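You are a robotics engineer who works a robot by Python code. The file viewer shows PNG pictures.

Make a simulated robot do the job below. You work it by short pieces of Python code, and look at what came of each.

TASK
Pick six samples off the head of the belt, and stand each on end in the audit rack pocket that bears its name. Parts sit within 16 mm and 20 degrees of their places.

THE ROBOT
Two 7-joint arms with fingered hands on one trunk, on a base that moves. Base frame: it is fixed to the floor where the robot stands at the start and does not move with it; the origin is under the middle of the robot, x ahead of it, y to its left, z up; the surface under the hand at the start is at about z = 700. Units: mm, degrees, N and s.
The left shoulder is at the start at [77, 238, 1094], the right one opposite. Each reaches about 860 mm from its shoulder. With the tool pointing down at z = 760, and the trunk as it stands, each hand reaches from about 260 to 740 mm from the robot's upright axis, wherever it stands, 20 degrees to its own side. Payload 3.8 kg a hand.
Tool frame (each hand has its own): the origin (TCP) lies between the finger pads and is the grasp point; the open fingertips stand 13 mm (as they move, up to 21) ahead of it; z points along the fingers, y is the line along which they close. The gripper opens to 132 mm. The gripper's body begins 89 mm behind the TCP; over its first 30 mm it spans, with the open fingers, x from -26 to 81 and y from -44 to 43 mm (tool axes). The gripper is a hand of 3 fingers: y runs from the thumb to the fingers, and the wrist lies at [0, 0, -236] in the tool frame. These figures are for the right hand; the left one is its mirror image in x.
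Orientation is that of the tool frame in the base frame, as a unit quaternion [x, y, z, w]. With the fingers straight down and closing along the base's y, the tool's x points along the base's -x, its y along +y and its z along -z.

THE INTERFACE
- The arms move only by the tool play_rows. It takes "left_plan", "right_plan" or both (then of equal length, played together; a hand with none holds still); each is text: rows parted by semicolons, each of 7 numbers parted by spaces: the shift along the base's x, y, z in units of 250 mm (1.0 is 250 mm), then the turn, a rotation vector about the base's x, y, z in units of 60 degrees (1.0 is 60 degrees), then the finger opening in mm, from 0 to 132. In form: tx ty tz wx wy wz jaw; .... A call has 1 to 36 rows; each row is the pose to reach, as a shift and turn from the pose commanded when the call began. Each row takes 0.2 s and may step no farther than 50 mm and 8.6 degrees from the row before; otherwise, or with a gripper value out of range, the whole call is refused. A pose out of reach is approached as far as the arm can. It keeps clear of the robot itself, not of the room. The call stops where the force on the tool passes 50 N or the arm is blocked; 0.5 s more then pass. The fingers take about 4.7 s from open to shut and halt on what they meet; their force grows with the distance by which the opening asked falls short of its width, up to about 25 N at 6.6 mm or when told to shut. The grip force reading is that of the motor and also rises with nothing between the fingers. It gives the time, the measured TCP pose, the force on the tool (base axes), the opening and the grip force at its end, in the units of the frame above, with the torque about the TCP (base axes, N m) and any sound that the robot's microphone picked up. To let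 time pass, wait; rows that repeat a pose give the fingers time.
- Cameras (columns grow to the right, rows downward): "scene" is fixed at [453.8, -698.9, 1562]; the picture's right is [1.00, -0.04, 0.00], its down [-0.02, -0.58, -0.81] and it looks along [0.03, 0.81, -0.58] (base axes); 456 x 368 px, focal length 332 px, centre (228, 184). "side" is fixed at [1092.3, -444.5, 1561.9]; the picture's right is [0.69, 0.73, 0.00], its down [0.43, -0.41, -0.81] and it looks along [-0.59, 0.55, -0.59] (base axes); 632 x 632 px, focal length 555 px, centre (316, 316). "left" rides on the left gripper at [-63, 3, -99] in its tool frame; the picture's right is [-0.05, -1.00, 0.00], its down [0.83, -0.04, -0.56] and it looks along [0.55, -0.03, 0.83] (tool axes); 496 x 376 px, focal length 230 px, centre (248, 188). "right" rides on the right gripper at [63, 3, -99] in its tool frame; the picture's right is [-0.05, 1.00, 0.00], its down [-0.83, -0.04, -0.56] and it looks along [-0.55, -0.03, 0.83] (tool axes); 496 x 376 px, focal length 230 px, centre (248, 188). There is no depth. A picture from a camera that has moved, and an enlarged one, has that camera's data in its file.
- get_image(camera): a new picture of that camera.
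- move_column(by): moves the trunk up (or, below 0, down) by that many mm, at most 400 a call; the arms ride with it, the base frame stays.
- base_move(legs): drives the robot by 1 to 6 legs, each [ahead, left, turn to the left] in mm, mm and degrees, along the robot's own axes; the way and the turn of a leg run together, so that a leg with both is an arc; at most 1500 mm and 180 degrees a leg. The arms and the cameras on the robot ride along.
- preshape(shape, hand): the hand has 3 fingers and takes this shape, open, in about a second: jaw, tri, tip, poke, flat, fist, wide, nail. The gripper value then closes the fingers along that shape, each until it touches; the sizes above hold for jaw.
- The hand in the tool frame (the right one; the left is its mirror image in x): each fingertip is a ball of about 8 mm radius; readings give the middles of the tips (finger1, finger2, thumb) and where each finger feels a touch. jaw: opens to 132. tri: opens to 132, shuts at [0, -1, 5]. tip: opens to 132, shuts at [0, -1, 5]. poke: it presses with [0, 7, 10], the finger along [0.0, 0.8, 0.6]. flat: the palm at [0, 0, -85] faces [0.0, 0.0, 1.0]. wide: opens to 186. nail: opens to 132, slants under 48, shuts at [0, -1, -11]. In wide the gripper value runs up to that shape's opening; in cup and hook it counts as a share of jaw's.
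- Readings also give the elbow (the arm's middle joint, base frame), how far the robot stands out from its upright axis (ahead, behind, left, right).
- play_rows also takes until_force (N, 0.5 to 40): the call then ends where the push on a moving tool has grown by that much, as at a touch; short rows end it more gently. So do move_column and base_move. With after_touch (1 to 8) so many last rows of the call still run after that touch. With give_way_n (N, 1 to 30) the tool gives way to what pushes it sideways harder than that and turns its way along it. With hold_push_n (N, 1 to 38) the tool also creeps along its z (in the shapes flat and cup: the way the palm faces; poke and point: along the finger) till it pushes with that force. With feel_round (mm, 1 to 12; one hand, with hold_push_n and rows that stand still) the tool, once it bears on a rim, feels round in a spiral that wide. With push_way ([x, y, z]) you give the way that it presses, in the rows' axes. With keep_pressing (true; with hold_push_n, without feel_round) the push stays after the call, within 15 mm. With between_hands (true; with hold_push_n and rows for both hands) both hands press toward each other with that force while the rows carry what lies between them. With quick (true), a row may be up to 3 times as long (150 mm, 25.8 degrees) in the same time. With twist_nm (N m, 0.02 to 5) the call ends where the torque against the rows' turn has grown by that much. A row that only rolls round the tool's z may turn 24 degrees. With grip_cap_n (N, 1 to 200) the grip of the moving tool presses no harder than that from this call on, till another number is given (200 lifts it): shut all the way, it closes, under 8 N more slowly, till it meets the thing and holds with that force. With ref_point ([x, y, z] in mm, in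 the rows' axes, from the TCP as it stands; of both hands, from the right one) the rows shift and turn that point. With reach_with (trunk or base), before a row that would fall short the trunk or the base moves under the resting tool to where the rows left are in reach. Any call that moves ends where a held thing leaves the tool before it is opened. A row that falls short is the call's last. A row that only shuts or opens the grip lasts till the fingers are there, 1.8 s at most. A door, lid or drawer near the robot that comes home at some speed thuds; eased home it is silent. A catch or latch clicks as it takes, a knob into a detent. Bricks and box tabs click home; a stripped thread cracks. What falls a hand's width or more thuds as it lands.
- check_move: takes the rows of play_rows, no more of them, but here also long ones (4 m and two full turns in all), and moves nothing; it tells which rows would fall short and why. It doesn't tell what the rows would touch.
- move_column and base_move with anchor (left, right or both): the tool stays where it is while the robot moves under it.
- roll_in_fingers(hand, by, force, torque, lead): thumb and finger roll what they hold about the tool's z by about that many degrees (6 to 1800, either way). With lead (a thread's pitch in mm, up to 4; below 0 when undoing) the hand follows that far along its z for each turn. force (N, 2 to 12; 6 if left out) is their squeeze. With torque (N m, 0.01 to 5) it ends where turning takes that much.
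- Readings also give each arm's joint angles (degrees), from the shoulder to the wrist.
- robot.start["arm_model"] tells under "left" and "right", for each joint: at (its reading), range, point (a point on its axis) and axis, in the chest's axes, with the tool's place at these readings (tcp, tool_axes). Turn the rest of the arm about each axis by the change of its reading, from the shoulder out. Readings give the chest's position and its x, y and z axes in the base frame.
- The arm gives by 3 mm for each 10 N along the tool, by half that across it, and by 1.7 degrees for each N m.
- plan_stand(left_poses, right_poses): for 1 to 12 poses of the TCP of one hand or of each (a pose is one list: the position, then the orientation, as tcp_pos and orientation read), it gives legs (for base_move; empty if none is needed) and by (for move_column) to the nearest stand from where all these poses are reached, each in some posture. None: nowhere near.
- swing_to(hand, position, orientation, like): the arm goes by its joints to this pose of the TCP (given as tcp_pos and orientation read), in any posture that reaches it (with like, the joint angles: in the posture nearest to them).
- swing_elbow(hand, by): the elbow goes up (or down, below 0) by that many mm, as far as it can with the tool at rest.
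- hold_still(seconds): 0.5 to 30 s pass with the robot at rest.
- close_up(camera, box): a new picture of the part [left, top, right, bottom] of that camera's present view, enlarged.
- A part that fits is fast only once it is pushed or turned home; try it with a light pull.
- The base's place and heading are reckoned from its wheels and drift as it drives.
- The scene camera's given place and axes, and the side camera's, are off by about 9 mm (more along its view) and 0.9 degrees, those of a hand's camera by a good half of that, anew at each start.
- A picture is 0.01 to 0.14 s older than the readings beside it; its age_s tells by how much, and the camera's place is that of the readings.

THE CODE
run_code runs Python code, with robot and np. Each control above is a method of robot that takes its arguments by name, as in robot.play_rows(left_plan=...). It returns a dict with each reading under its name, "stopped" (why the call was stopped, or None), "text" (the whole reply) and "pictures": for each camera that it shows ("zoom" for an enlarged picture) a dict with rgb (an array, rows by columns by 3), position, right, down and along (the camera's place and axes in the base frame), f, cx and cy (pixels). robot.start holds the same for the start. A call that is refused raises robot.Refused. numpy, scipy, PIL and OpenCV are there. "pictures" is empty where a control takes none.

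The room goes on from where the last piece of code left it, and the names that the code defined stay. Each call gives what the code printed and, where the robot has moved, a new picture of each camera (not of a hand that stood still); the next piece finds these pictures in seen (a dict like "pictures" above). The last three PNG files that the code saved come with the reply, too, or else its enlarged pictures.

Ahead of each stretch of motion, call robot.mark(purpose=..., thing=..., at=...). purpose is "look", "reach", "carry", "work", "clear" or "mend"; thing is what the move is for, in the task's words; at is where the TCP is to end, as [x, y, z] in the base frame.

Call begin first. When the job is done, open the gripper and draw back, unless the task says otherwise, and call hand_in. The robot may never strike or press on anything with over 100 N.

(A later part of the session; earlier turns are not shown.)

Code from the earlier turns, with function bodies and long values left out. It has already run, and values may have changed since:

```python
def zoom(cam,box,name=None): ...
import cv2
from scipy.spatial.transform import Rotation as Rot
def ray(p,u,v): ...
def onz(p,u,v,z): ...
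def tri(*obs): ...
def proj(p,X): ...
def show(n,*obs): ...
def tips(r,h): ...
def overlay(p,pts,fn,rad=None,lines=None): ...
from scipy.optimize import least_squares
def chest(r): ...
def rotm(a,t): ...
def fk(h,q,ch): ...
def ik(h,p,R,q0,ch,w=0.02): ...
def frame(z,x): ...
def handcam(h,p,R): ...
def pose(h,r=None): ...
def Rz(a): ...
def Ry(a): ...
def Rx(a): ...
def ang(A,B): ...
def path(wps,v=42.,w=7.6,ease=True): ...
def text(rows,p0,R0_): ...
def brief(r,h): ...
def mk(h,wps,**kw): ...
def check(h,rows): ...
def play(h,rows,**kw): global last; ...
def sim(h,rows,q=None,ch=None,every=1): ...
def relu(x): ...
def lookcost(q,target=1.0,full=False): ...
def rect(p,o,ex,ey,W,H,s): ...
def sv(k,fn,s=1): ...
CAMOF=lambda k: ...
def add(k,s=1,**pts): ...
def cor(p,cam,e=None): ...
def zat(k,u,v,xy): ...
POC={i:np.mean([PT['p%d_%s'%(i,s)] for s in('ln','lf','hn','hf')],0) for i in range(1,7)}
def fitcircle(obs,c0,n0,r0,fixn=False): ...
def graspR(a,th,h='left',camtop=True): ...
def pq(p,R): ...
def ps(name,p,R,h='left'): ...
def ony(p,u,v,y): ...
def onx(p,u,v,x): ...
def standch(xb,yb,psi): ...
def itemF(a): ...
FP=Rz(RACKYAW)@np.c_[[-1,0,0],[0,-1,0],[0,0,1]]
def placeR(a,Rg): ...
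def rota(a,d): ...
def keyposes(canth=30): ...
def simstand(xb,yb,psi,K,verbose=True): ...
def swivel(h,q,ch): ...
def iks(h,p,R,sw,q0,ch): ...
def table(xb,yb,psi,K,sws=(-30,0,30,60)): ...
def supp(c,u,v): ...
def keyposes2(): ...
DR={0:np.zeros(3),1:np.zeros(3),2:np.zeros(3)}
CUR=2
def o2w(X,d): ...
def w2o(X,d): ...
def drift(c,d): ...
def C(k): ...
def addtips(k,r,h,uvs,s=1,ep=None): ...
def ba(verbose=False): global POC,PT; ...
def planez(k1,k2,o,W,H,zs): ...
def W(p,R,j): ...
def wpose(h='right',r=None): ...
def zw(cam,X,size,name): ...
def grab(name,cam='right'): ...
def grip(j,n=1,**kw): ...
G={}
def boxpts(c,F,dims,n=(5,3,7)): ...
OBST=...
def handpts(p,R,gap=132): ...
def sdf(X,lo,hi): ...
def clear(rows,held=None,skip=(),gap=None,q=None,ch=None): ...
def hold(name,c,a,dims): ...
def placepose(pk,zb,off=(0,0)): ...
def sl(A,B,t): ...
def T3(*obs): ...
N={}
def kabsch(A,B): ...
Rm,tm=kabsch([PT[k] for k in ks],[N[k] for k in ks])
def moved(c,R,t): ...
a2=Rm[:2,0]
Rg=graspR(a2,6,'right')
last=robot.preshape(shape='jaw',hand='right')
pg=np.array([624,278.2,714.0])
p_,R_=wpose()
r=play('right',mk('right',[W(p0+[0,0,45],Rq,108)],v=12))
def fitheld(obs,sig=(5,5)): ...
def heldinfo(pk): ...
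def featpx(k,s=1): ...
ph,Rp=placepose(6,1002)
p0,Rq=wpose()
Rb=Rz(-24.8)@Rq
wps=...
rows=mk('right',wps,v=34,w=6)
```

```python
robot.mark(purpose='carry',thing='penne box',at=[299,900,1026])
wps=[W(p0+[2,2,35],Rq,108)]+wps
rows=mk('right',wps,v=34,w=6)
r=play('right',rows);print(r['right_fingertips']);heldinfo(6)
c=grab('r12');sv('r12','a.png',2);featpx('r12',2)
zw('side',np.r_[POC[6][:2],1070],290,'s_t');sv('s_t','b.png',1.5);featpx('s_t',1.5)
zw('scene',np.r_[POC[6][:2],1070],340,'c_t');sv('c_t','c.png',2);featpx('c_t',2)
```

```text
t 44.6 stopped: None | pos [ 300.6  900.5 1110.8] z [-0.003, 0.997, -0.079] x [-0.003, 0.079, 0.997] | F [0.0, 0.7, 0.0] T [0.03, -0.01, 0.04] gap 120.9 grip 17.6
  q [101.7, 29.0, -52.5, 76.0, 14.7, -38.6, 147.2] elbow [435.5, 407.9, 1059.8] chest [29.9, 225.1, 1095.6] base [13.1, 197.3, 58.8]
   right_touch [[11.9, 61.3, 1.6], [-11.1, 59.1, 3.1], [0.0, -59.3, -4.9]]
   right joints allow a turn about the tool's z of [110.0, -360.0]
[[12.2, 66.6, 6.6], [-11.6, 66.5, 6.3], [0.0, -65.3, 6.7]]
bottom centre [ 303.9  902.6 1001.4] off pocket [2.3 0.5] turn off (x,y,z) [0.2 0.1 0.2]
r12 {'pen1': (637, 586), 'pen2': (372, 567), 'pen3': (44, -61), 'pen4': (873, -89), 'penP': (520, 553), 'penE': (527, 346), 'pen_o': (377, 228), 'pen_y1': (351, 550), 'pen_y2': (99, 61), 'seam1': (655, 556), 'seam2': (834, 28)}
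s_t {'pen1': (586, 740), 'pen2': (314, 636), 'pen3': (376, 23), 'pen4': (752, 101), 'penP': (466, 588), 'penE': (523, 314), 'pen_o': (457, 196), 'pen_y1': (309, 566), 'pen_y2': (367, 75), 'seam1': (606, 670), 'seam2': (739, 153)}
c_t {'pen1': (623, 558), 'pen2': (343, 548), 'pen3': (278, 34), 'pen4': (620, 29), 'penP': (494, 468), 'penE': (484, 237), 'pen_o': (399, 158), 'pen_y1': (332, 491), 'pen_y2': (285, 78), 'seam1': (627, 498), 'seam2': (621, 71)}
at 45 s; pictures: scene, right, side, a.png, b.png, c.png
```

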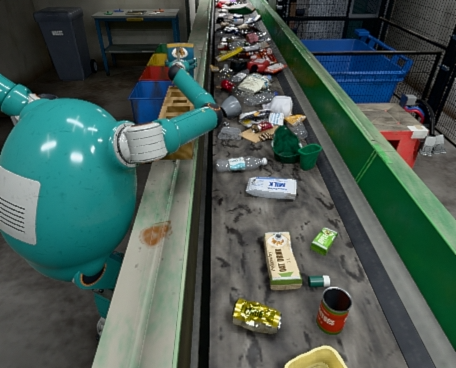

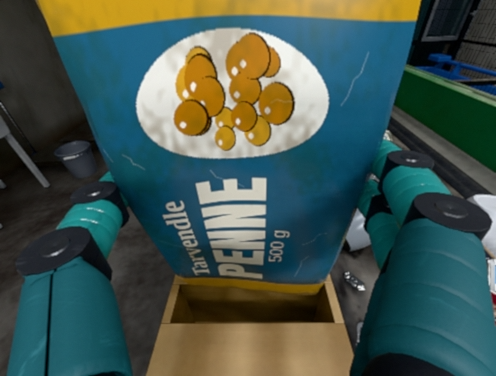

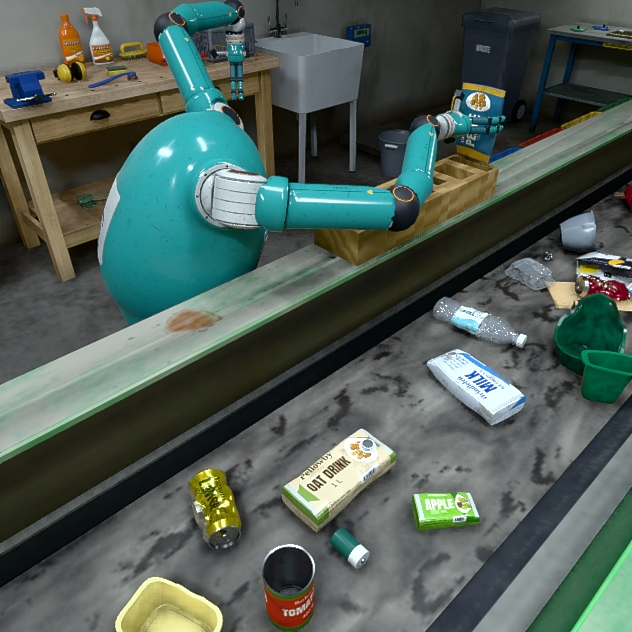

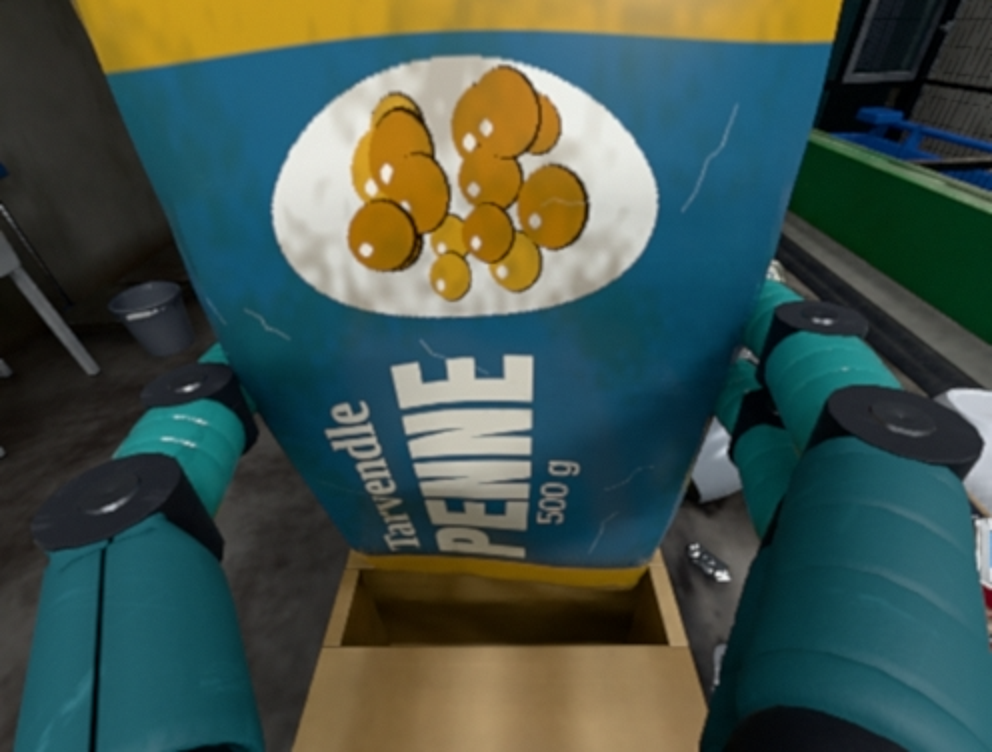

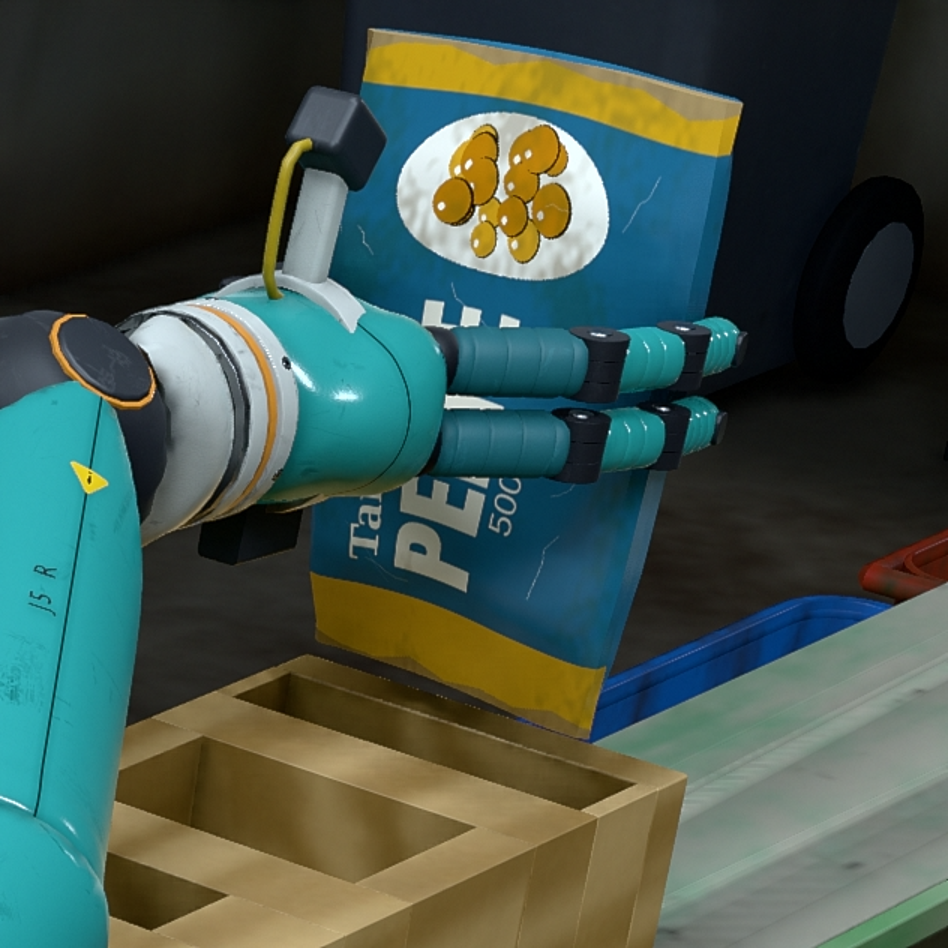

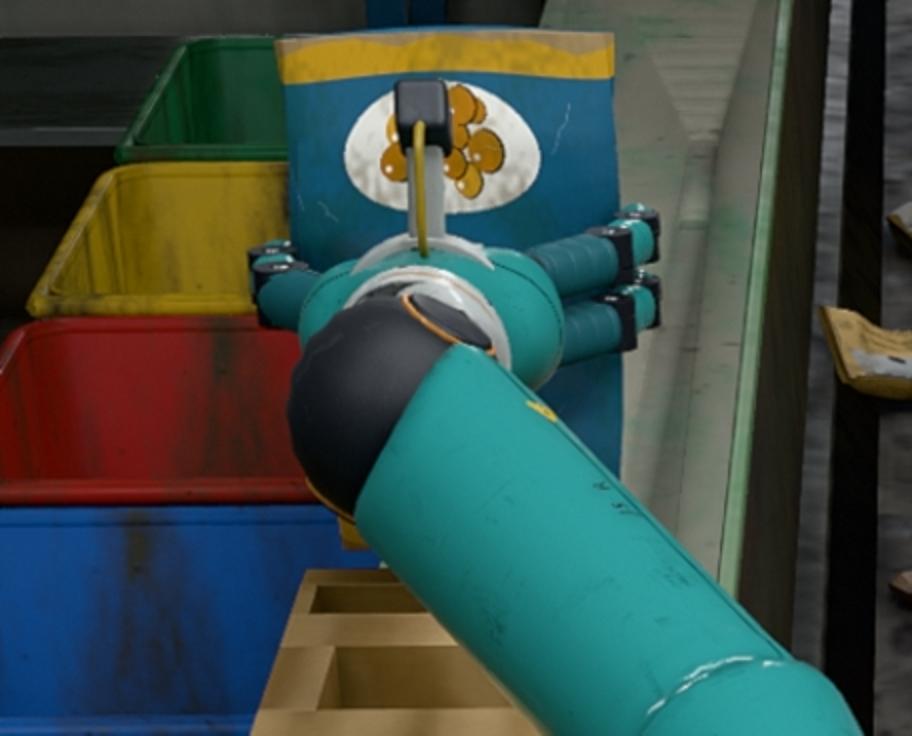

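```python
def handpts(p,R,gap=132):
    L=[];g=gap/2+8
    for x in(-12,12): L+=[([x,g,5],8),([x,g*.7+23,-16],12),([x,g*.3+50,-46],13),([x,35,-100],14)]
    L+=[([0,-g,5],8),([0,-g*.7-23,-16],12),([0,-g*.3-50,-46],14),([0,-35,-100],14)]
    L+=[([0,y,-120],28) for y in(-18,18)]+[([0,0,-150],32),([0,0,-178],34),([0,0,-205],34),([0,0,-236],36),([66,3,-104],20),([-35,0,-137],9),([-35,0,-160],9)]
    return np.array([p+R@np.array(a,float) for a,_ in L]),np.array([b for _,b in L])
for n in['p6_ln','p6_hn','p6_lf','p6_hf']: print(n,2*proj(C('r12'),PT[n]),1.5*proj(C('s_t'),PT[n]))
for uv in[(337,646),(671,645),(360,568),(648,566)]: print(onz(C('r12'),uv[0]/2+.25,uv[1]/2+.25,985.4))
print([PT[n] for n in['p6_ln','p6_hn','p6_lf','p6_hf']])
fitheld([('s_t',1.5,dict(pen1=(589,741),pen2=(316,639),pen3=(369,28),pen4=(743,103),penP=(467,592),pen_o=(453,200),pen_y1=(310,571),pen_y2=(362,80),seam1=(606,669),seam2=(732,155))),('c_t',2,dict(pen2=(343,549),pen3=(275,39),pen4=(614,32),pen_y2=(282,84),seam2=(615,76))),('r12',2,dict(pen1=(634,590),pen2=(378,570),penP=(525,557),penE=(534,354),pen_o=(383,235)))])
heldinfo(6)
pe,Re=placepose(6,917);print(pe)
q=clear(mk('right',[W(pe,Re,108)],v=20),gap=120)
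for sw in(-30,-20,-10,0):
    for p in (w2o(pe,DR[2])+[0,0,85],w2o(pe,DR[2])):
        q,e=iks('right',p,Re,sw,q,chest(last));print(sw,q,fk('right',q,chest(last))[2][3])
```

```text
p6_ln [339.6 640.9] [233.8 698.1]
p6_hn [666.5 637.7] [583.5 810.9]
p6_lf [358.4 566.2] [291.6 674. ]
p6_hf [645.7 561.7] [640.1 784.2]
[235.8 884.2 985.4]
[368.4 882.7 985.4]
[237.3 917.3 985.4]
[367.8 915.4 985.4]
[array([236. , 886.4, 985.3]), array([367.2, 885.5, 985.6]), array([235.9, 918.7, 985. ]), array([367.2, 917.7, 985.4])]
in-hand change [-0.94, 0.25, -1.66, -0.48, 0.63, -0.52] res [0.7 0.6 0.  0.2 0.5 0.5 0.2 0.3 1.  0.2 1.6 0.2 1.5 0.5 1.9 2.7 1.4 0.9
 1.5 1.7]
bottom centre [ 305.2  902.1 1000.6] off pocket [ 3.6 -0. ] turn off (x,y,z) [ 0.8 -0.5 -0.2]
[ 299.1  901.4 1027.2]
0 [ 302.  900. 1102.] [101.  29. -52.  76.  13. -38. 148.] e0 elbz 1049  hand 82 rack; arm 30 rack;
1 [ 301.  900. 1084.] [ 99.  28. -52.  76.  11. -37. 149.] e0 elbz 1038  hand 65 rack; arm 21 rack;
2 [ 300.  901. 1066.] [ 97.  27. -52.  76.   9. -37. 149.] e0 elbz 1026  hand 47 rack; arm 11 rack;
3 [ 300.  901. 1048.] [ 95.  27. -52.  75.   7. -36. 150.] e0 elbz 1015  hand 30 rack; arm 3 rack;
4 [ 299.  901. 1034.] [ 94.  26. -52.  75.   5. -35. 151.] e0 elbz 1006  hand 17 rack; arm -5 rack;
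5 [ 299.  901. 1027.] [ 93.  26. -52.  75.   4. -34. 151.] e0 elbz 1002  hand 10 rack; arm -10 rack;
-30 [ 98.5  25.3 -44.5  75.3  16.5 -40.3 137.5] [ 422.5  412.3 1035.1]
-30 [ 91.1  23.9 -48.1  74.5   5.  -34.4 145.8] [420.1 399.1 990.1]
-20 [102.8  29.2 -53.4  75.5  16.7 -38.5 147.2] [ 434.8  409.6 1061.7]
-20 [ 95.5  27.5 -57.   74.7   3.3 -34.  157.1] [ 432.6  400.5 1016.4]
-10 [107.8  32.4 -62.8  75.7  16.2 -36.7 157.4] [ 442.4  407.2 1090.3]
-10 [100.6  30.3 -66.2  74.9   1.4 -33.7 168.7] [ 440.5  402.6 1044.7]
0 [113.2  34.7 -72.5  75.8  15.1 -34.9 168.2] [ 444.9  405.3 1120. ]
0 [ 106.1   32.3  -75.8   75.    -0.7  -33.7 -179.7] [ 443.4  405.3 1074. ]
at 45 s; pictures: none, as the robot has not moved
```

```python
last=robot.swing_elbow(hand='right',by=48);brief(last,'right');heldinfo(6)
p1,Re=placepose(6,992,(0,-.5));p2,_=placepose(6,955,(0,-.5))
r=play('right',mk('right',[W(p1,Re,108),W(p2,Re,108)],v=8),until_force=3);heldinfo(6)
zw('side',np.r_[POC[6][:2],1030]+[0,-150,0],600,'s_t');sv('s_t','b.png',1.5)
```

```text
t 45.7 stopped: None | pos [ 301.   900.  1109.1] z [-0.004, 0.996, -0.084] x [-0.002, 0.084, 0.996] | F [-0.8, -0.6, -0.1] T [0.02, 0.0, 0.03] gap 120.9 grip 18.2
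  q [109.6, 33.6, -67.4, 76.2, 13.9, -36.1, 163.5] elbow [446.0, 404.9, 1101.5] chest [30.9, 225.5, 1096.5] base [13.2, 197.4, 58.8]
   right_touch [[11.7, 60.8, 2.2], [-10.3, 60.1, 3.0], [0.3, -58.8, -5.4]]
bottom centre [305.5 901.  998.9] off pocket [ 3.9 -1.1] turn off (x,y,z) [ 0.5 -0.4 -0.2]
t 48.0 stopped: None | pos [ 296.5  901.6 1067.4] z [-0.006, 0.996, -0.092] x [0.004, 0.092, 0.996] | F [-0.8, 0.0, -1.2] T [-0.03, 0.02, 0.01] gap 120.9 grip 18.0
  q [99.1, 28.5, -55.9, 76.0, 9.0, -36.9, 153.4] elbow [436.3, 407.2, 1037.5] chest [30.4, 224.9, 1095.1] base [13.2, 197.3, 58.8]
   right_touch [[11.7, 60.3, 2.4], [-11.2, 60.6, 2.9], [0.4, -59.0, -4.8]]
   right joints allow a turn about the tool's z of [110.0, -360.0]
bottom centre [300.3 901.7 957.2] off pocket [-1.3 -0.4] turn off (x,y,z) [ 0.1 -0.1 -0.1]
at 48 s; pictures: scene, right, side, b.png
```

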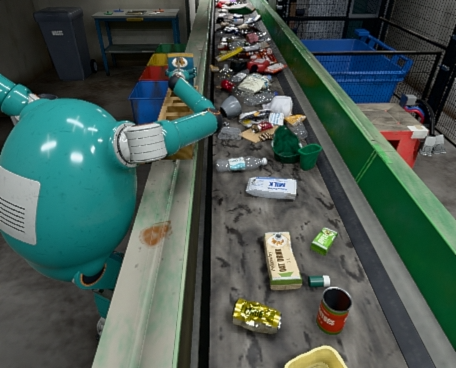

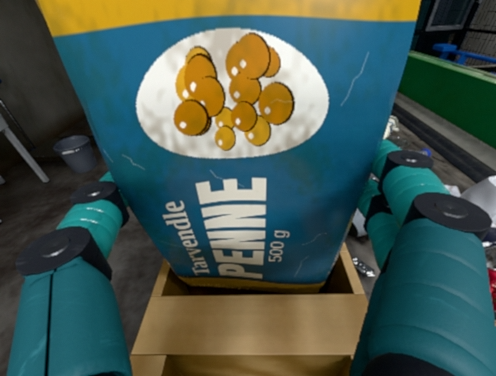

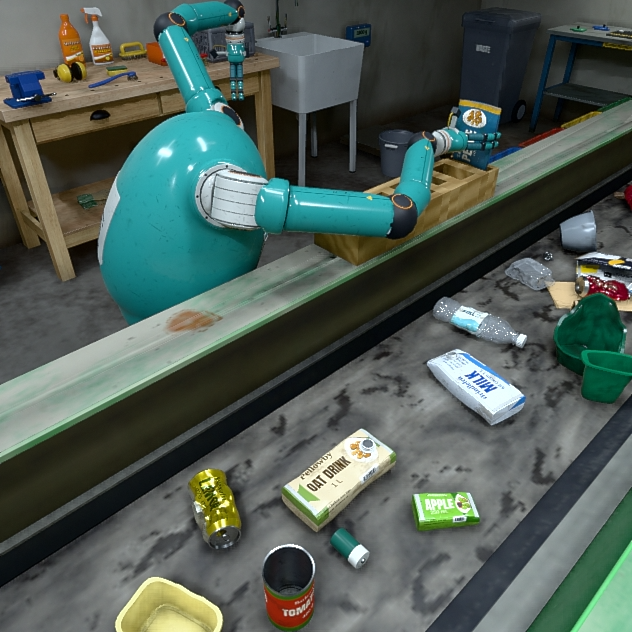

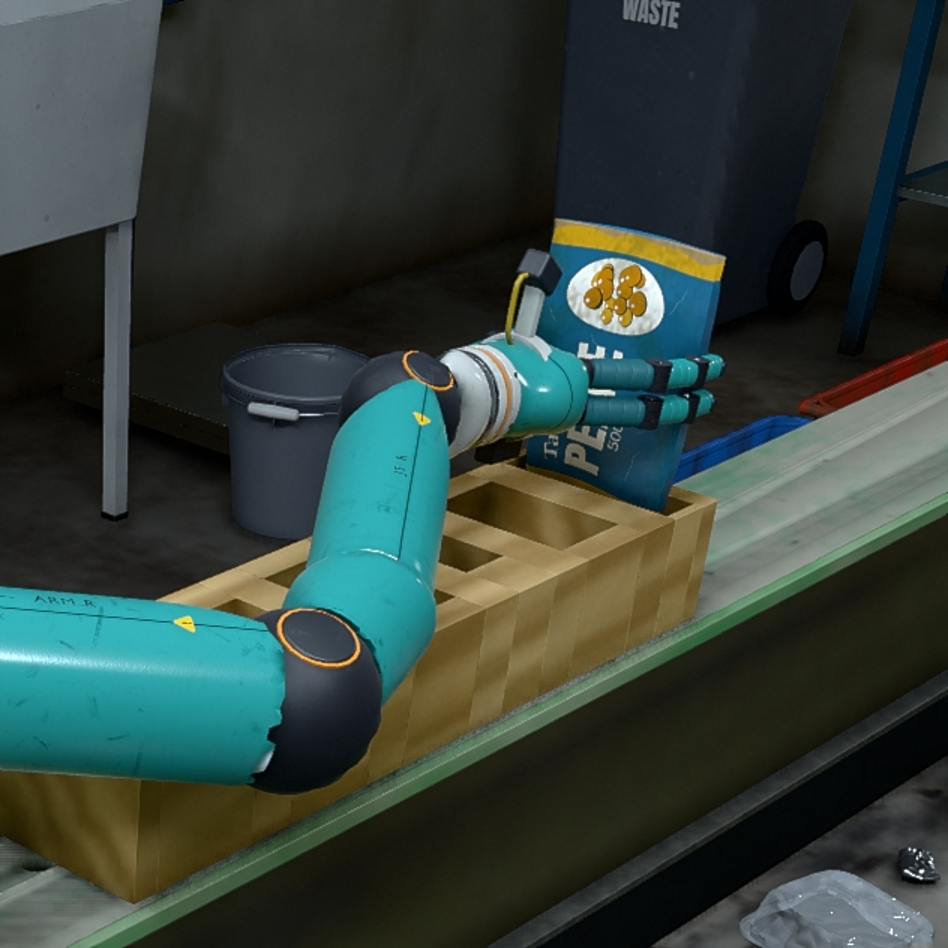

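```python
def tilted(pk,zb,t,off=(0,0),zp=975):
    p,R=placepose(pk,zb,off);piv=np.r_[POC[pk][:2]+off,zp];Rt=Rx(-t);return piv+Rt@(p-piv),Rt@R
pa,Ra=tilted(6,935,3.5,(0.3,0.3));pb,Rb_=tilted(6,906,5,(0.3,0.5))
rows=mk('right',[W(pa,Ra,108),W(pb,Rb_,108)],v=8);clear(rows,gap=120)
r=play('right',rows,until_force=3);heldinfo(6)
zw('side',np.r_[POC[6][:2],1030]+[0,-150,0],600,'s_t');sv('s_t','b.png',1.5)
```

```text
0 [ 298.  902. 1064.] [ 99.  28. -56.  75.  10. -37. 153.] e0 elbz 1039  hand 47 rack; arm 22 rack;
1 [ 299.  904. 1056.] [100.  28. -57.  74.  12. -36. 152.] e0 elbz 1041  hand 43 rack; arm 22 rack;
2 [ 299.  906. 1049.] [100.  28. -58.  74.  13. -36. 152.] e0 elbz 1041  hand 38 rack; arm 23 rack;
3 [ 299.  906. 1041.] [100.  28. -58.  73.  14. -36. 152.] e0 elbz 1040  hand 32 rack; arm 21 rack;
4 [ 299.  906. 1033.] [ 99.  28. -58.  73.  13. -36. 152.] e0 elbz 1036  hand 25 rack; arm 19 rack;
5 [ 299.  906. 1025.] [ 99.  28. -59.  73.  13. -36. 152.] e0 elbz 1033  hand 17 rack; arm 15 rack;
6 [ 299.  906. 1019.] [ 98.  27. -59.  73.  13. -36. 152.] e0 elbz 1030  hand 11 rack; arm 12 rack;
7 [ 299.  905. 1016.] [ 98.  27. -59.  73.  13. -36. 152.] e0 elbz 1029  hand 8 rack; arm 11 rack;
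t 50.7 stopped: None | pos [ 301.1  906.9 1017.1] z [-0.007, 0.983, -0.181] x [0.007, 0.181, 0.983] | F [-0.9, -0.6, -0.1] T [0.02, -0.02, 0.01] gap 120.7 grip 18.7
  q [95.9, 25.8, -54.2, 72.4, 13.1, -36.3, 146.6] elbow [425.6, 405.3, 1016.0] chest [30.4, 225.0, 1095.1] base [13.2, 197.3, 58.8]
   right_touch [[11.6, 61.3, 1.8], [-10.9, 59.1, 2.8], [-0.6, -59.6, -5.5]]
   right joints allow a turn about the tool's z of [110.0, -360.0]
bottom centre [304.5 897.1 907.3] off pocket [ 2.9 -5. ] turn off (x,y,z) [-5.1  0.1 -0.1]
at 51 s; pictures: scene, right, side, b.png
```

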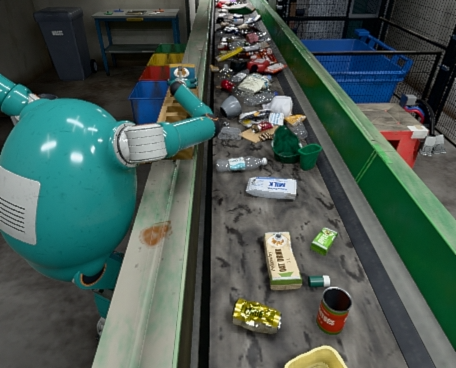

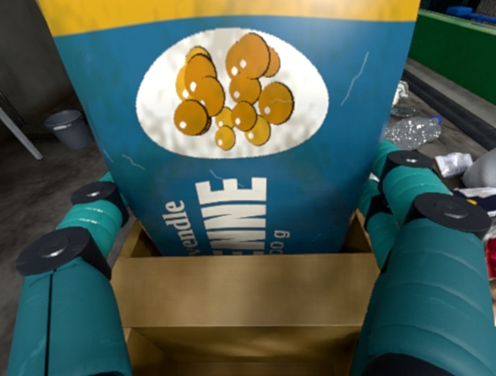

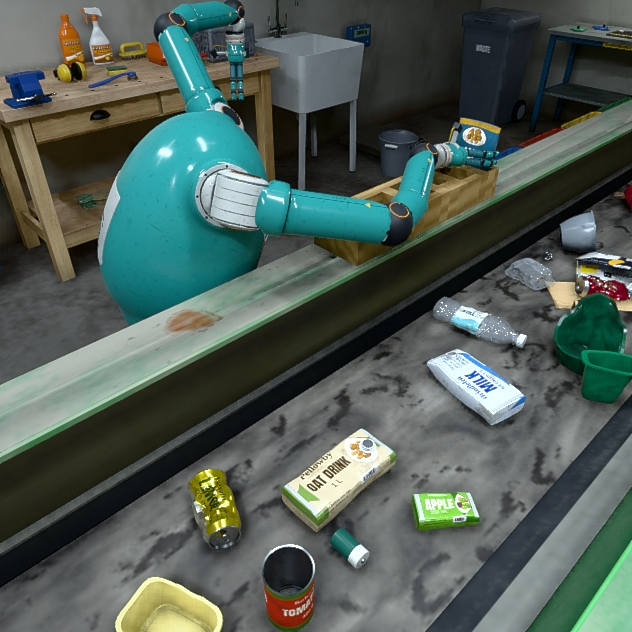

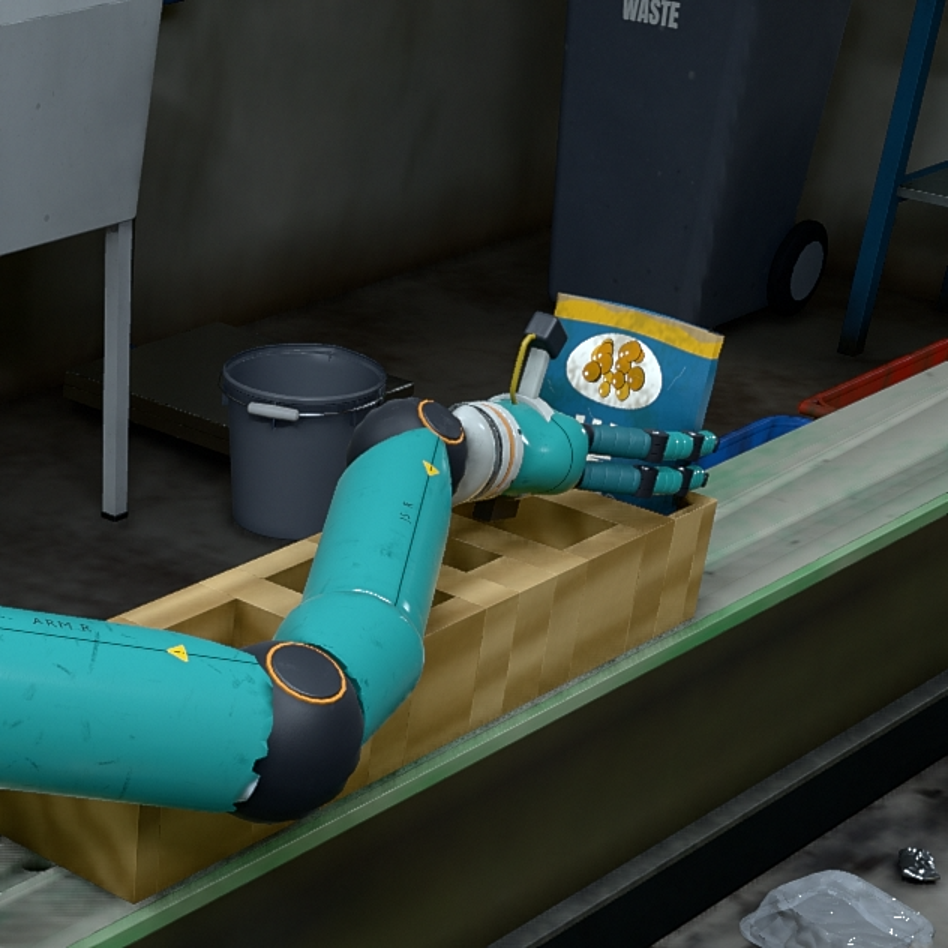

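```python
def armpts(P):
    t=np.linspace(0,1,21)
    X=np.r_[np.linspace(P[1],P[3],10),P[3]+t[:,None]*(P[5]-P[3])];rad=np.r_[[44]*9,48,np.where(t<0.42,41,34)]
    return X,rad
def clear(rows,held=None,skip=(),gap=None,q=None,ch=None,every=1):
    q=np.array(last['right_joint angles'] if q is None else q);ch=ch or chest(last);d=DR[CUR]
    for i,(p,R,j) in enumerate(rows):
        q,e=ik('right',p,R,q,ch);P=[o2w(x,d) for x in fk('right',q,ch)[2]];pw=o2w(p,d);Rw=Rz(d[2])@R
        parts={'hand':handpts(pw,Rw,gap or j),'arm':armpts(P)}
        if held is not None: parts['obj']=(pw+held@Rw.T,0)
        s=''
        for k,(X,rad) in parts.items():
            m=min((float((sdf(X,*b)-rad).min()),n) for n,b in OBST.items() if n not in skip);s+=' %s %d %s;'%(k,m[0],m[1])
        if i%every==0 or i==len(rows)-1: print(i,np.round(pw),np.round(q),'e%.0f'%e,'elbz',round(P[3][2]),s)
    return q
clear([pose('right')+(120,)])
am=(PT['milk_c']+PT['milk_d'])/2-(PT['milk_a']+PT['milk_b'])/2;print([PT[k] for k in('milk_a','milk_b','milk_c','milk_d','milks')],am/np.linalg.norm(am))
am=am[:2]/np.linalg.norm(am[:2]);Fm=itemF(am);cm=np.mean([PT[k] for k in('milk_a','milk_b','milk_c','milk_d')],0);cm[2]=0
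# visual hull of the milk carton from outlines
SIL={'s_milk':(1.5,[(55,270),(62,255),(76,249),(200,195),(316,147),(420,192),(565,292),(765,443),(873,528),(906,560),(909,575),(897,615),(870,680),(800,725),(622,805),(605,800),(545,735),(440,662),(330,585),(230,495),(130,392),(100,340),(55,285)]),
'c_milk':(2,[(90,432),(92,395),(128,240),(135,231),(250,214),(425,221),(500,231),(660,238),(797,257),(804,280),(801,400),(785,538),(650,523),(520,525),(380,516),(200,483),(150,456)]),
'l1_milk':(2,[(45,447),(140,280),(232,140),(250,138),(400,176),(600,215),(800,275),(940,325),(950,350),(915,410),(850,485),(715,615),(690,625),(590,596),(450,562),(250,505),(60,460)])}
def hull(SIL,c,F,ext,step=1.,extra=None):
    g=np.stack(np.meshgrid(*[np.arange(a,b,step) for a,b in ext],indexing='ij'),-1).reshape(-1,3);X=c+g@F.T;ok=np.ones(len(X),bool)
    for k,(s,poly) in SIL.items():
        m=np.zeros((2000,2000),np.uint8);cv2.fillPoly(m,[np.array(poly,np.int32)+500],1)
        uv=np.clip((proj(C(k),X)*s).astype(int)+500,0,1999);ok&=m[uv[:,1],uv[:,0]]>0
    return g[ok]
Hm=hull(SIL,cm,Fm,[(-70,70),(700,760),(-115,115)])
for a in range(-100,101,20):
    S=Hm[abs(Hm[:,2]-a)<.6]
    if len(S): print(a,[(z,int(S[S[:,1]==z,0].min()),int(S[S[:,1]==z,0].max())) for z in(705,712,720,728,736,744) if (S[:,1]==z).any()])
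```

```text
0 [ 302.  906. 1017.] [ 96.  26. -54.  72.  14. -36. 146.] e0 elbz 1017  hand 9 rack; arm 6 rack;
[array([771.9, 354.1, 745.2]), array([789.6, 436. , 748.1]), array([580.3, 393.2, 736. ]), array([597.4, 477.3, 733.9]), array([609.9, 432.4, 753.9])] [-1.   0.2 -0.1]
-100 [(705, -46, 18), (712, -47, 45), (720, -48, 50), (728, -49, 44), (736, -49, 43), (744, -45, 41)]
-80 [(705, -48, 37), (712, -49, 43), (720, -49, 50), (728, -50, 48), (736, -51, 45), (744, -48, 43)]
-60 [(705, -48, 37), (712, -49, 45), (720, -50, 51), (728, -51, 48), (736, -52, 45), (744, -48, 42)]
-40 [(705, -48, 41), (712, -49, 48), (720, -50, 51), (728, -51, 48), (736, -52, 45), (744, -48, 42)]
-20 [(705, -48, 44), (712, -50, 50), (720, -50, 50), (728, -52, 48), (736, -52, 45), (744, -47, 42)]
0 [(705, -47, 45), (712, -49, 51), (720, -50, 50), (728, -52, 47), (736, -53, 44), (744, -47, 42)]
20 [(705, -46, 45), (712, -47, 51), (720, -49, 49), (728, -50, 46), (736, -52, 44), (744, -47, 41)]
40 [(705, -44, 43), (712, -46, 49), (720, -47, 49), (728, -49, 46), (736, -51, 43), (744, -45, 40)]
60 [(705, -44, 41), (712, -45, 47), (720, -46, 49), (728, -48, 46), (736, -49, 43), (744, -44, 40)]
80 [(705, -43, 31), (712, -45, 40), (720, -46, 47), (728, -47, 46), (736, -47, 43), (744, -37, 40)]
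100 [(720, -37, 15), (728, -47, 45)]
at 51 s; pictures: none, as the robot has not moved
```

```python
OBST['penneS']=([238,885,900],[365,935,1102])
p0,Rq=wpose()
rel=[W(p0+[0,0,.7*i],Rx(-.7*i)@Rq,132) for i in range(1,5)]
pg=cm+Fm@[-1.5,722,32];Rg=graspR(am,30,'right');print(pg)
Rmid=sl(Rx(-20)@Rq,Rg,.45)
wps=[W(p0+[0,-48,22],Rx(-10)@Rq,132),W(p0+[40,-110,50],Rx(-20)@Rq,132),W([520,640,1020],Rmid,126),W(pg+[-25,10,110],Rg,120),W(pg+[-8,2,55],Rg,120)]
rows=rel+path([rel[-1]]+wps,v=44,w=8.2);check('right',rows);clear(rows)
```

```text
[653.8 423.2 722. ]
24 rows: every row is in reach
right fingertips at the last pose, as now bent (base frame): [[647.0, 492.0, 765.0], [668.0, 486.0, 776.0], [630.0, 359.0, 771.0]]
0 [ 302.  906. 1018.] [ 97.  26. -55.  72.  15. -36. 146.] e0 elbz 1021  hand -1 penneS; arm 9 rack;
1 [ 302.  906. 1018.] [ 97.  26. -55.  72.  17. -37. 145.] e0 elbz 1024  hand -1 penneS; arm 13 rack;
2 [ 302.  906. 1019.] [ 98.  27. -55.  72.  18. -37. 145.] e0 elbz 1028  hand -1 penneS; arm 16 rack;
3 [ 302.  906. 1020.] [ 98.  27. -56.  72.  19. -38. 144.] e0 elbz 1031  hand -1 penneS; arm 19 rack;
4 [ 302.  886. 1028.] [ 99.  30. -56.  78.  24. -43. 143.] e0 elbz 1041  hand 1 penneS; arm 35 rack;
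5 [ 304.  847. 1044.] [101.  36. -56.  87.  34. -53. 141.] e0 elbz 1064  hand 23 penneS; arm 62 rack;
6 [ 326.  815. 1062.] [103.  42. -54.  92.  45. -58. 137.] e0 elbz 1086  hand 58 penneS; arm 90 rack;
7 [ 352.  785. 1067.] [104.  48. -53.  95.  55. -62. 130.] e0 elbz 1102  hand 68 rack; arm 114 rack;
8 [ 380.  758. 1064.] [104.  53. -52.  95.  64. -64. 118.] e0 elbz 1113  hand 60 rack; arm 132 rack;
9 [ 411.  734. 1058.] [104.  57. -52.  94.  72. -67. 106.] e0 elbz 1121  hand 50 rack; arm 146 rack;
10 [ 442.  710. 1051.] [104.  60. -51.  92.  79. -71.  94.] e0 elbz 1126  hand 38 rack; arm 155 ledge;
11 [ 472.  687. 1041.] [104.  63. -52.  90.  83. -76.  84.] e0 elbz 1131  hand 39 rack; arm 155 ledge;
12 [ 499.  664. 1031.] [105.  65. -52.  88.  86. -80.  74.] e0 elbz 1135  hand 59 rack; arm 155 ledge;
13 [ 520.  640. 1020.] [105.  67. -54.  87.  87. -84.  66.] e0 elbz 1138  hand 80 rack; arm 155 ledge;
14 [ 538.  612. 1006.] [104.  69. -55.  88.  87. -88.  60.] e0 elbz 1140  hand 99 rack; arm 155 ledge;
15 [554. 581. 989.] [103.  72. -57.  91.  87. -90.  55.] e0 elbz 1140  hand 117 rack; arm 155 ledge;
16 [568. 548. 968.] [101.  75. -59.  95.  85. -92.  50.] e0 elbz 1139  hand 130 rack; arm 154 ledge;
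17 [581. 517. 944.] [ 99.  78. -61. 100.  83. -93.  46.] e0 elbz 1136  hand 119 rack; arm 154 ledge;
18 [594. 487. 917.] [ 97.  80. -64. 104.  79. -93.  42.] e0 elbz 1132  hand 115 rack; arm 153 ledge;
19 [606. 462. 888.] [ 94.  81. -67. 107.  74. -93.  39.] e0 elbz 1126  hand 110 milk; arm 152 ledge;
20 [619. 443. 857.] [ 92.  81. -70. 109.  68. -93.  36.] e0 elbz 1116  hand 84 milk; arm 131 rack;
21 [632. 431. 824.] [ 89.  80. -74. 108.  62. -92.  34.] e0 elbz 1103  hand 52 milk; arm 114 rack;
22 [641. 427. 793.] [ 86.  79. -76. 106.  60. -88.  34.] e0 elbz 1091  hand 21 milk; arm 117 rack;
23 [646. 425. 777.] [ 85.  78. -76. 105.  58. -86.  34.] e0 elbz 1084  hand 7 milk; arm 122 rack;
at 51 s; pictures: scene, side
```

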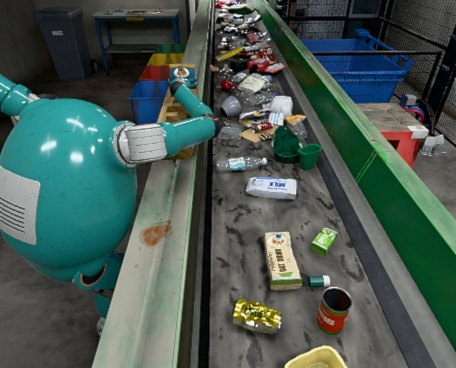

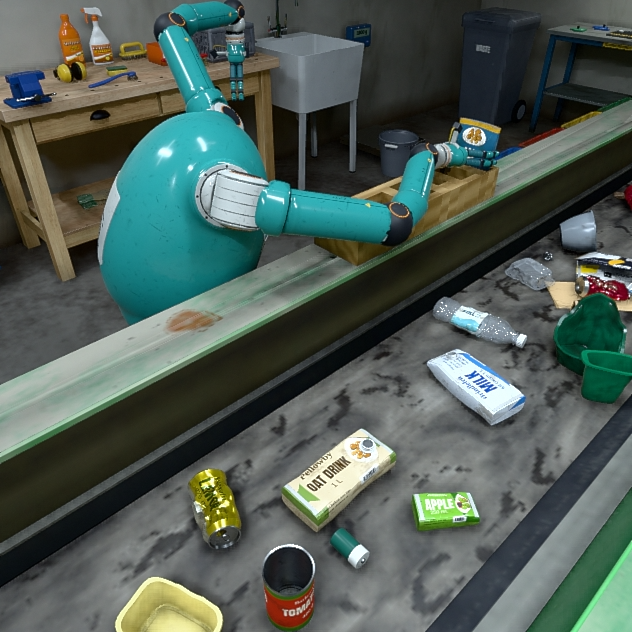

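```python
robot.mark(purpose='clear',thing='penne box',at=[float(x) for x in wps[0][0]])
r=play('right',rel+path([rel[-1],wps[0]],v=24))
zw('side',np.r_[POC[6][:2],1030],290,'s_t');sv('s_t','a.png',1.2)
if r['stopped'] is None and r['right_finger_gap']>130:
    robot.mark(purpose='reach',thing='milk carton',at=[float(x) for x in w2o(pg,DR[CUR])])
    r=play('right',mk('right',wps[1:],v=44,w=8.2))
    c=grab('r13');sv('r13','b.png',2);print({k:np.round(2*proj(c,PT[k])).tolist() for k in PT if k.startswith('milk')})
```

```text
t 52.9 stopped: None | pos [ 299.   858.8 1038.8] z [-0.003, 0.94, -0.342] x [0.009, 0.342, 0.94] | F [-0.2, 0.2, -0.5] T [0.04, 0.01, 0.0] gap 131.9 grip 0.1
  q [100.6, 34.0, -56.2, 85.4, 30.1, -50.5, 142.3] elbow [457.1, 393.1, 1059.1] chest [30.4, 225.1, 1094.9] base [13.2, 197.4, 58.8]
   right joints allow a turn about the tool's z of [100.0, -360.0]
t 57.2 stopped: None | pos [645.6 424.5 778.1] z [0.494, -0.106, -0.863] x [-0.845, 0.177, -0.505] | F [-1.2, -0.8, -0.2] T [-0.04, 0.01, 0.03] gap 119.9 grip 0.1
  q [88.3, 78.5, -80.7, 104.5, 59.3, -85.0, 34.7] elbow [578.3, 177.1, 1092.9] chest [29.3, 224.9, 1095.9] base [13.2, 197.3, 58.8]
   right joints allow a turn about the tool's z of [170.0, -210.0]
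{'milkK': [421.0, 337.0], 'milkM': [516.0, 410.0], 'milk_a': [421.0, 432.0], 'milk_b': [572.0, 433.0], 'milk_c': [216.0, 40.0], 'milk_d': [685.0, 1.0], 'milks': [467.0, 189.0]}
at 57 s; pictures: scene, right, side, a.png, b.png
```

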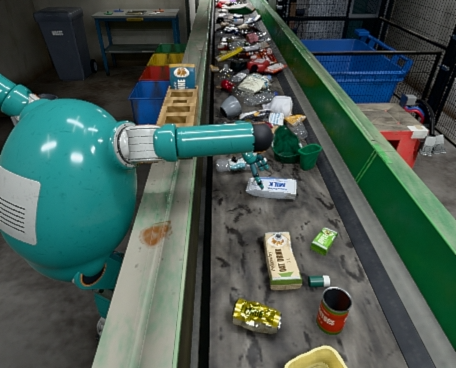

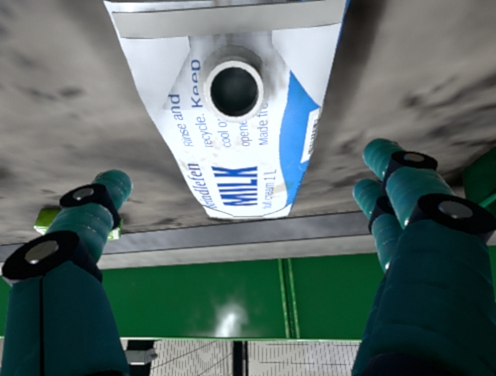

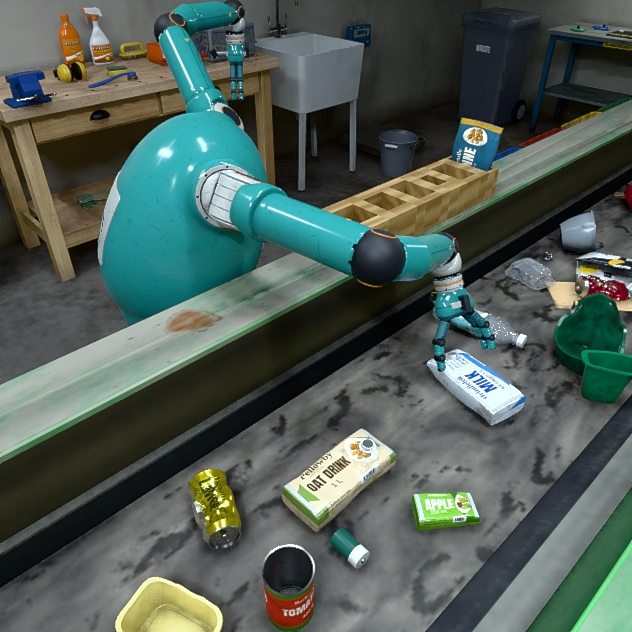

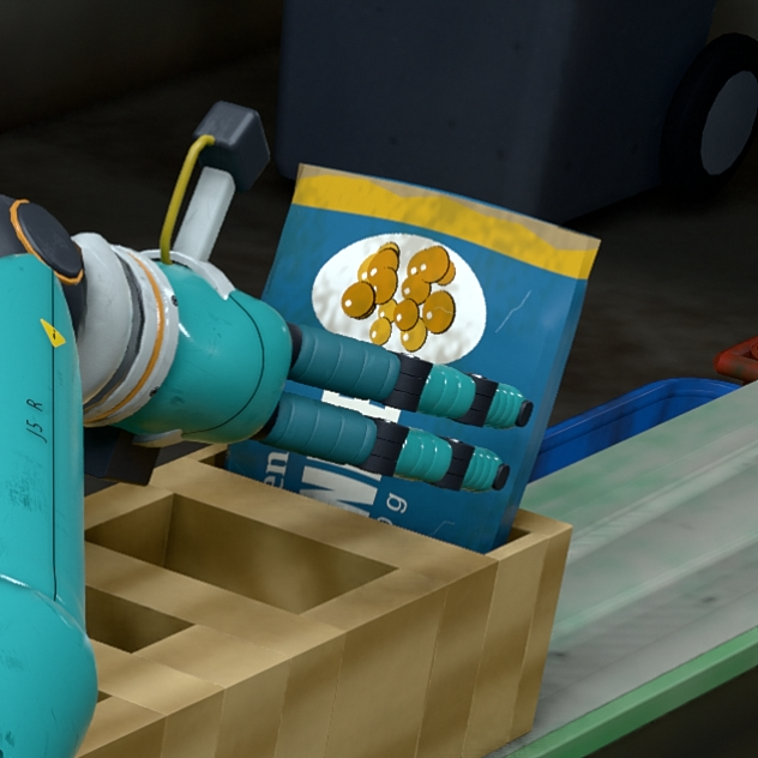

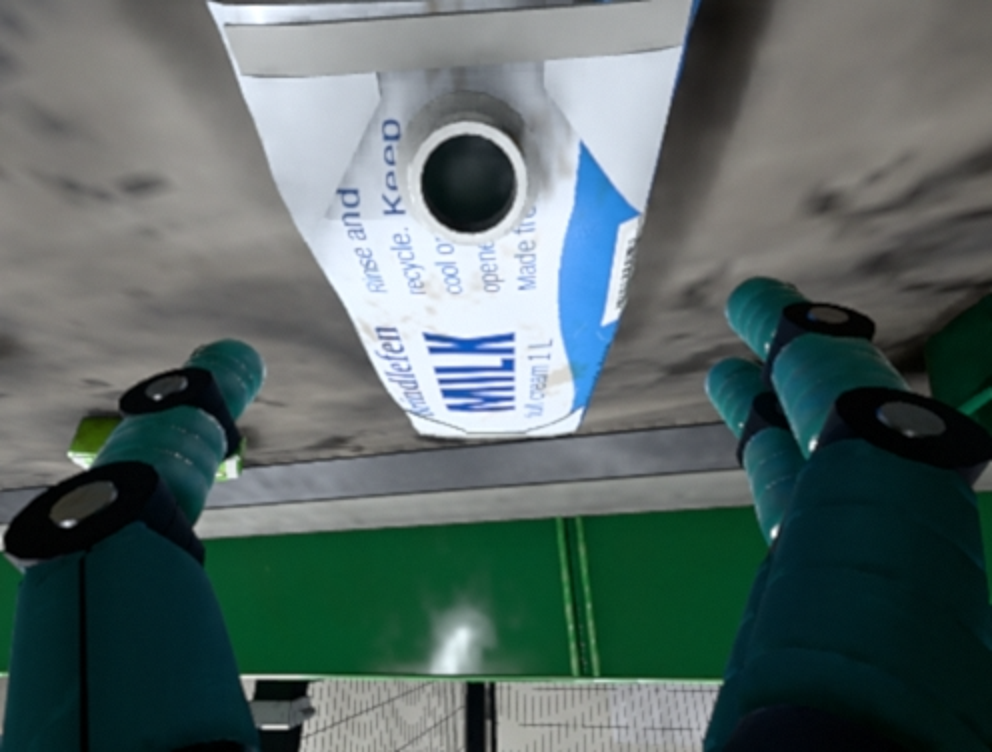

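```python
GP=dict(G)
zw('side',np.r_[POC[6][:2],1030],220,'s_p6');sv('s_p6','a.png',1.5)
zw('scene',np.r_[POC[6][:2],1030],260,'c_p6');sv('c_p6','b.png',2)
add('r13',2,milks=(468,181),milkK=(423,334),milkM=(515,409),milk_c=(224,26),milk_a=(420,434),milk_b=(577,431))
ba()
print([PT[k] for k in('milk_a','milk_b','milk_c','milk_d','milks')])
SIL['r13']=(2,[(170,-100),(207,0),(243,100),(278,188),(340,290),(380,365),(415,432),(425,440),(580,433),(600,375),(625,290),(650,195),(680,70),(700,0),(730,-100)])
Hm=hull(SIL,cm,Fm,[(-70,70),(700,760),(-115,115)])
for a in range(-100,101,20):
    S=Hm[abs(Hm[:,2]-a)<.6]
    if len(S): print(a,[(z,int(S[S[:,1]==z,0].min()),int(S[S[:,1]==z,0].max())) for z in(705,712,720,728,736,744) if (S[:,1]==z).any()])
```

```text
side [-3.19, -1.81, -2.79, -0.15, 0.21, 0.11]
scene [3.69, 1.17, 4.51, -0.29, -0.01, 0.01]
left [3.24, -4.0, -5.3, 0.31, 0.3, 0.57]
right [1.35, -0.82, -0.37, 0.3, 0.18, -0.14]
drift 1 [1.98, -1.52, -0.05]
drift 2 [3.23, -1.53, 0.16]
rms 0.6550238251872651
  big ('l2_c', 'p6_hf', 359.5, 342.5) [-0.9 -2.5]
  big ('s_rt2', 'right_13.3_1', np.float64(238.5), np.float64(504.5)) [-2.6 -0. ]
  big ('c_rt3', 'right_22.0_0', np.float64(283.25), np.float64(321.25)) [ 2.9 -1.7]
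  big ('r3f', 'right_22.0_0', np.float64(395.25), np.float64(157.75)) [ 1.7 -2.6]
  big ('r3f', 'right_22.0_1', np.float64(381.25), np.float64(194.25)) [ 2.4 -0.7]
  big ('r4', 'pen1', 303.75, 266.75) [ 1.3 -4.2]
{1: array([296. , 432.2, 985.6]), 2: array([297. , 542.7, 985.6]), 3: array([298.5, 646. , 985.6]), 4: array([299.6, 732.6, 985.7]), 5: array([300.7, 818.8, 985.4]), 6: array([301.6, 901.7, 985.3])}
[array([771.6, 353.1, 746. ]), array([789.3, 437.2, 747.3]), array([579.8, 393.7, 735.4]), array([597. , 477.2, 733.8]), array([609.5, 432.1, 753.7])]
-100 [(705, -45, 17), (712, -47, 45), (720, -48, 42), (728, -48, 40), (736, -48, 39), (744, -44, 33)]
-80 [(705, -48, 37), (712, -49, 44), (720, -49, 50), (728, -50, 48), (736, -51, 46), (744, -47, 43)]
-60 [(705, -48, 37), (712, -49, 45), (720, -50, 51), (728, -51, 48), (736, -51, 45), (744, -47, 42)]
-40 [(705, -48, 41), (712, -49, 48), (720, -50, 51), (728, -51, 48), (736, -50, 45), (744, -47, 42)]
-20 [(705, -48, 44), (712, -49, 51), (720, -50, 51), (728, -51, 48), (736, -49, 45), (744, -46, 42)]
0 [(705, -47, 46), (712, -48, 51), (720, -50, 50), (728, -52, 47), (736, -49, 45), (744, -45, 42)]
20 [(705, -46, 45), (712, -47, 51), (720, -49, 49), (728, -50, 46), (736, -48, 44), (744, -45, 41)]
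40 [(705, -44, 44), (712, -46, 49), (720, -47, 49), (728, -49, 46), (736, -47, 43), (744, -44, 40)]
60 [(705, -44, 41), (712, -45, 48), (720, -46, 49), (728, -48, 46), (736, -46, 43), (744, -43, 40)]
80 [(705, -43, 32), (712, -45, 41), (720, -46, 47), (728, -47, 46), (736, -44, 43), (744, -37, 40)]
100 [(720, -44, 20), (728, -46, 46)]
at 57 s; pictures: a.png, b.png
```

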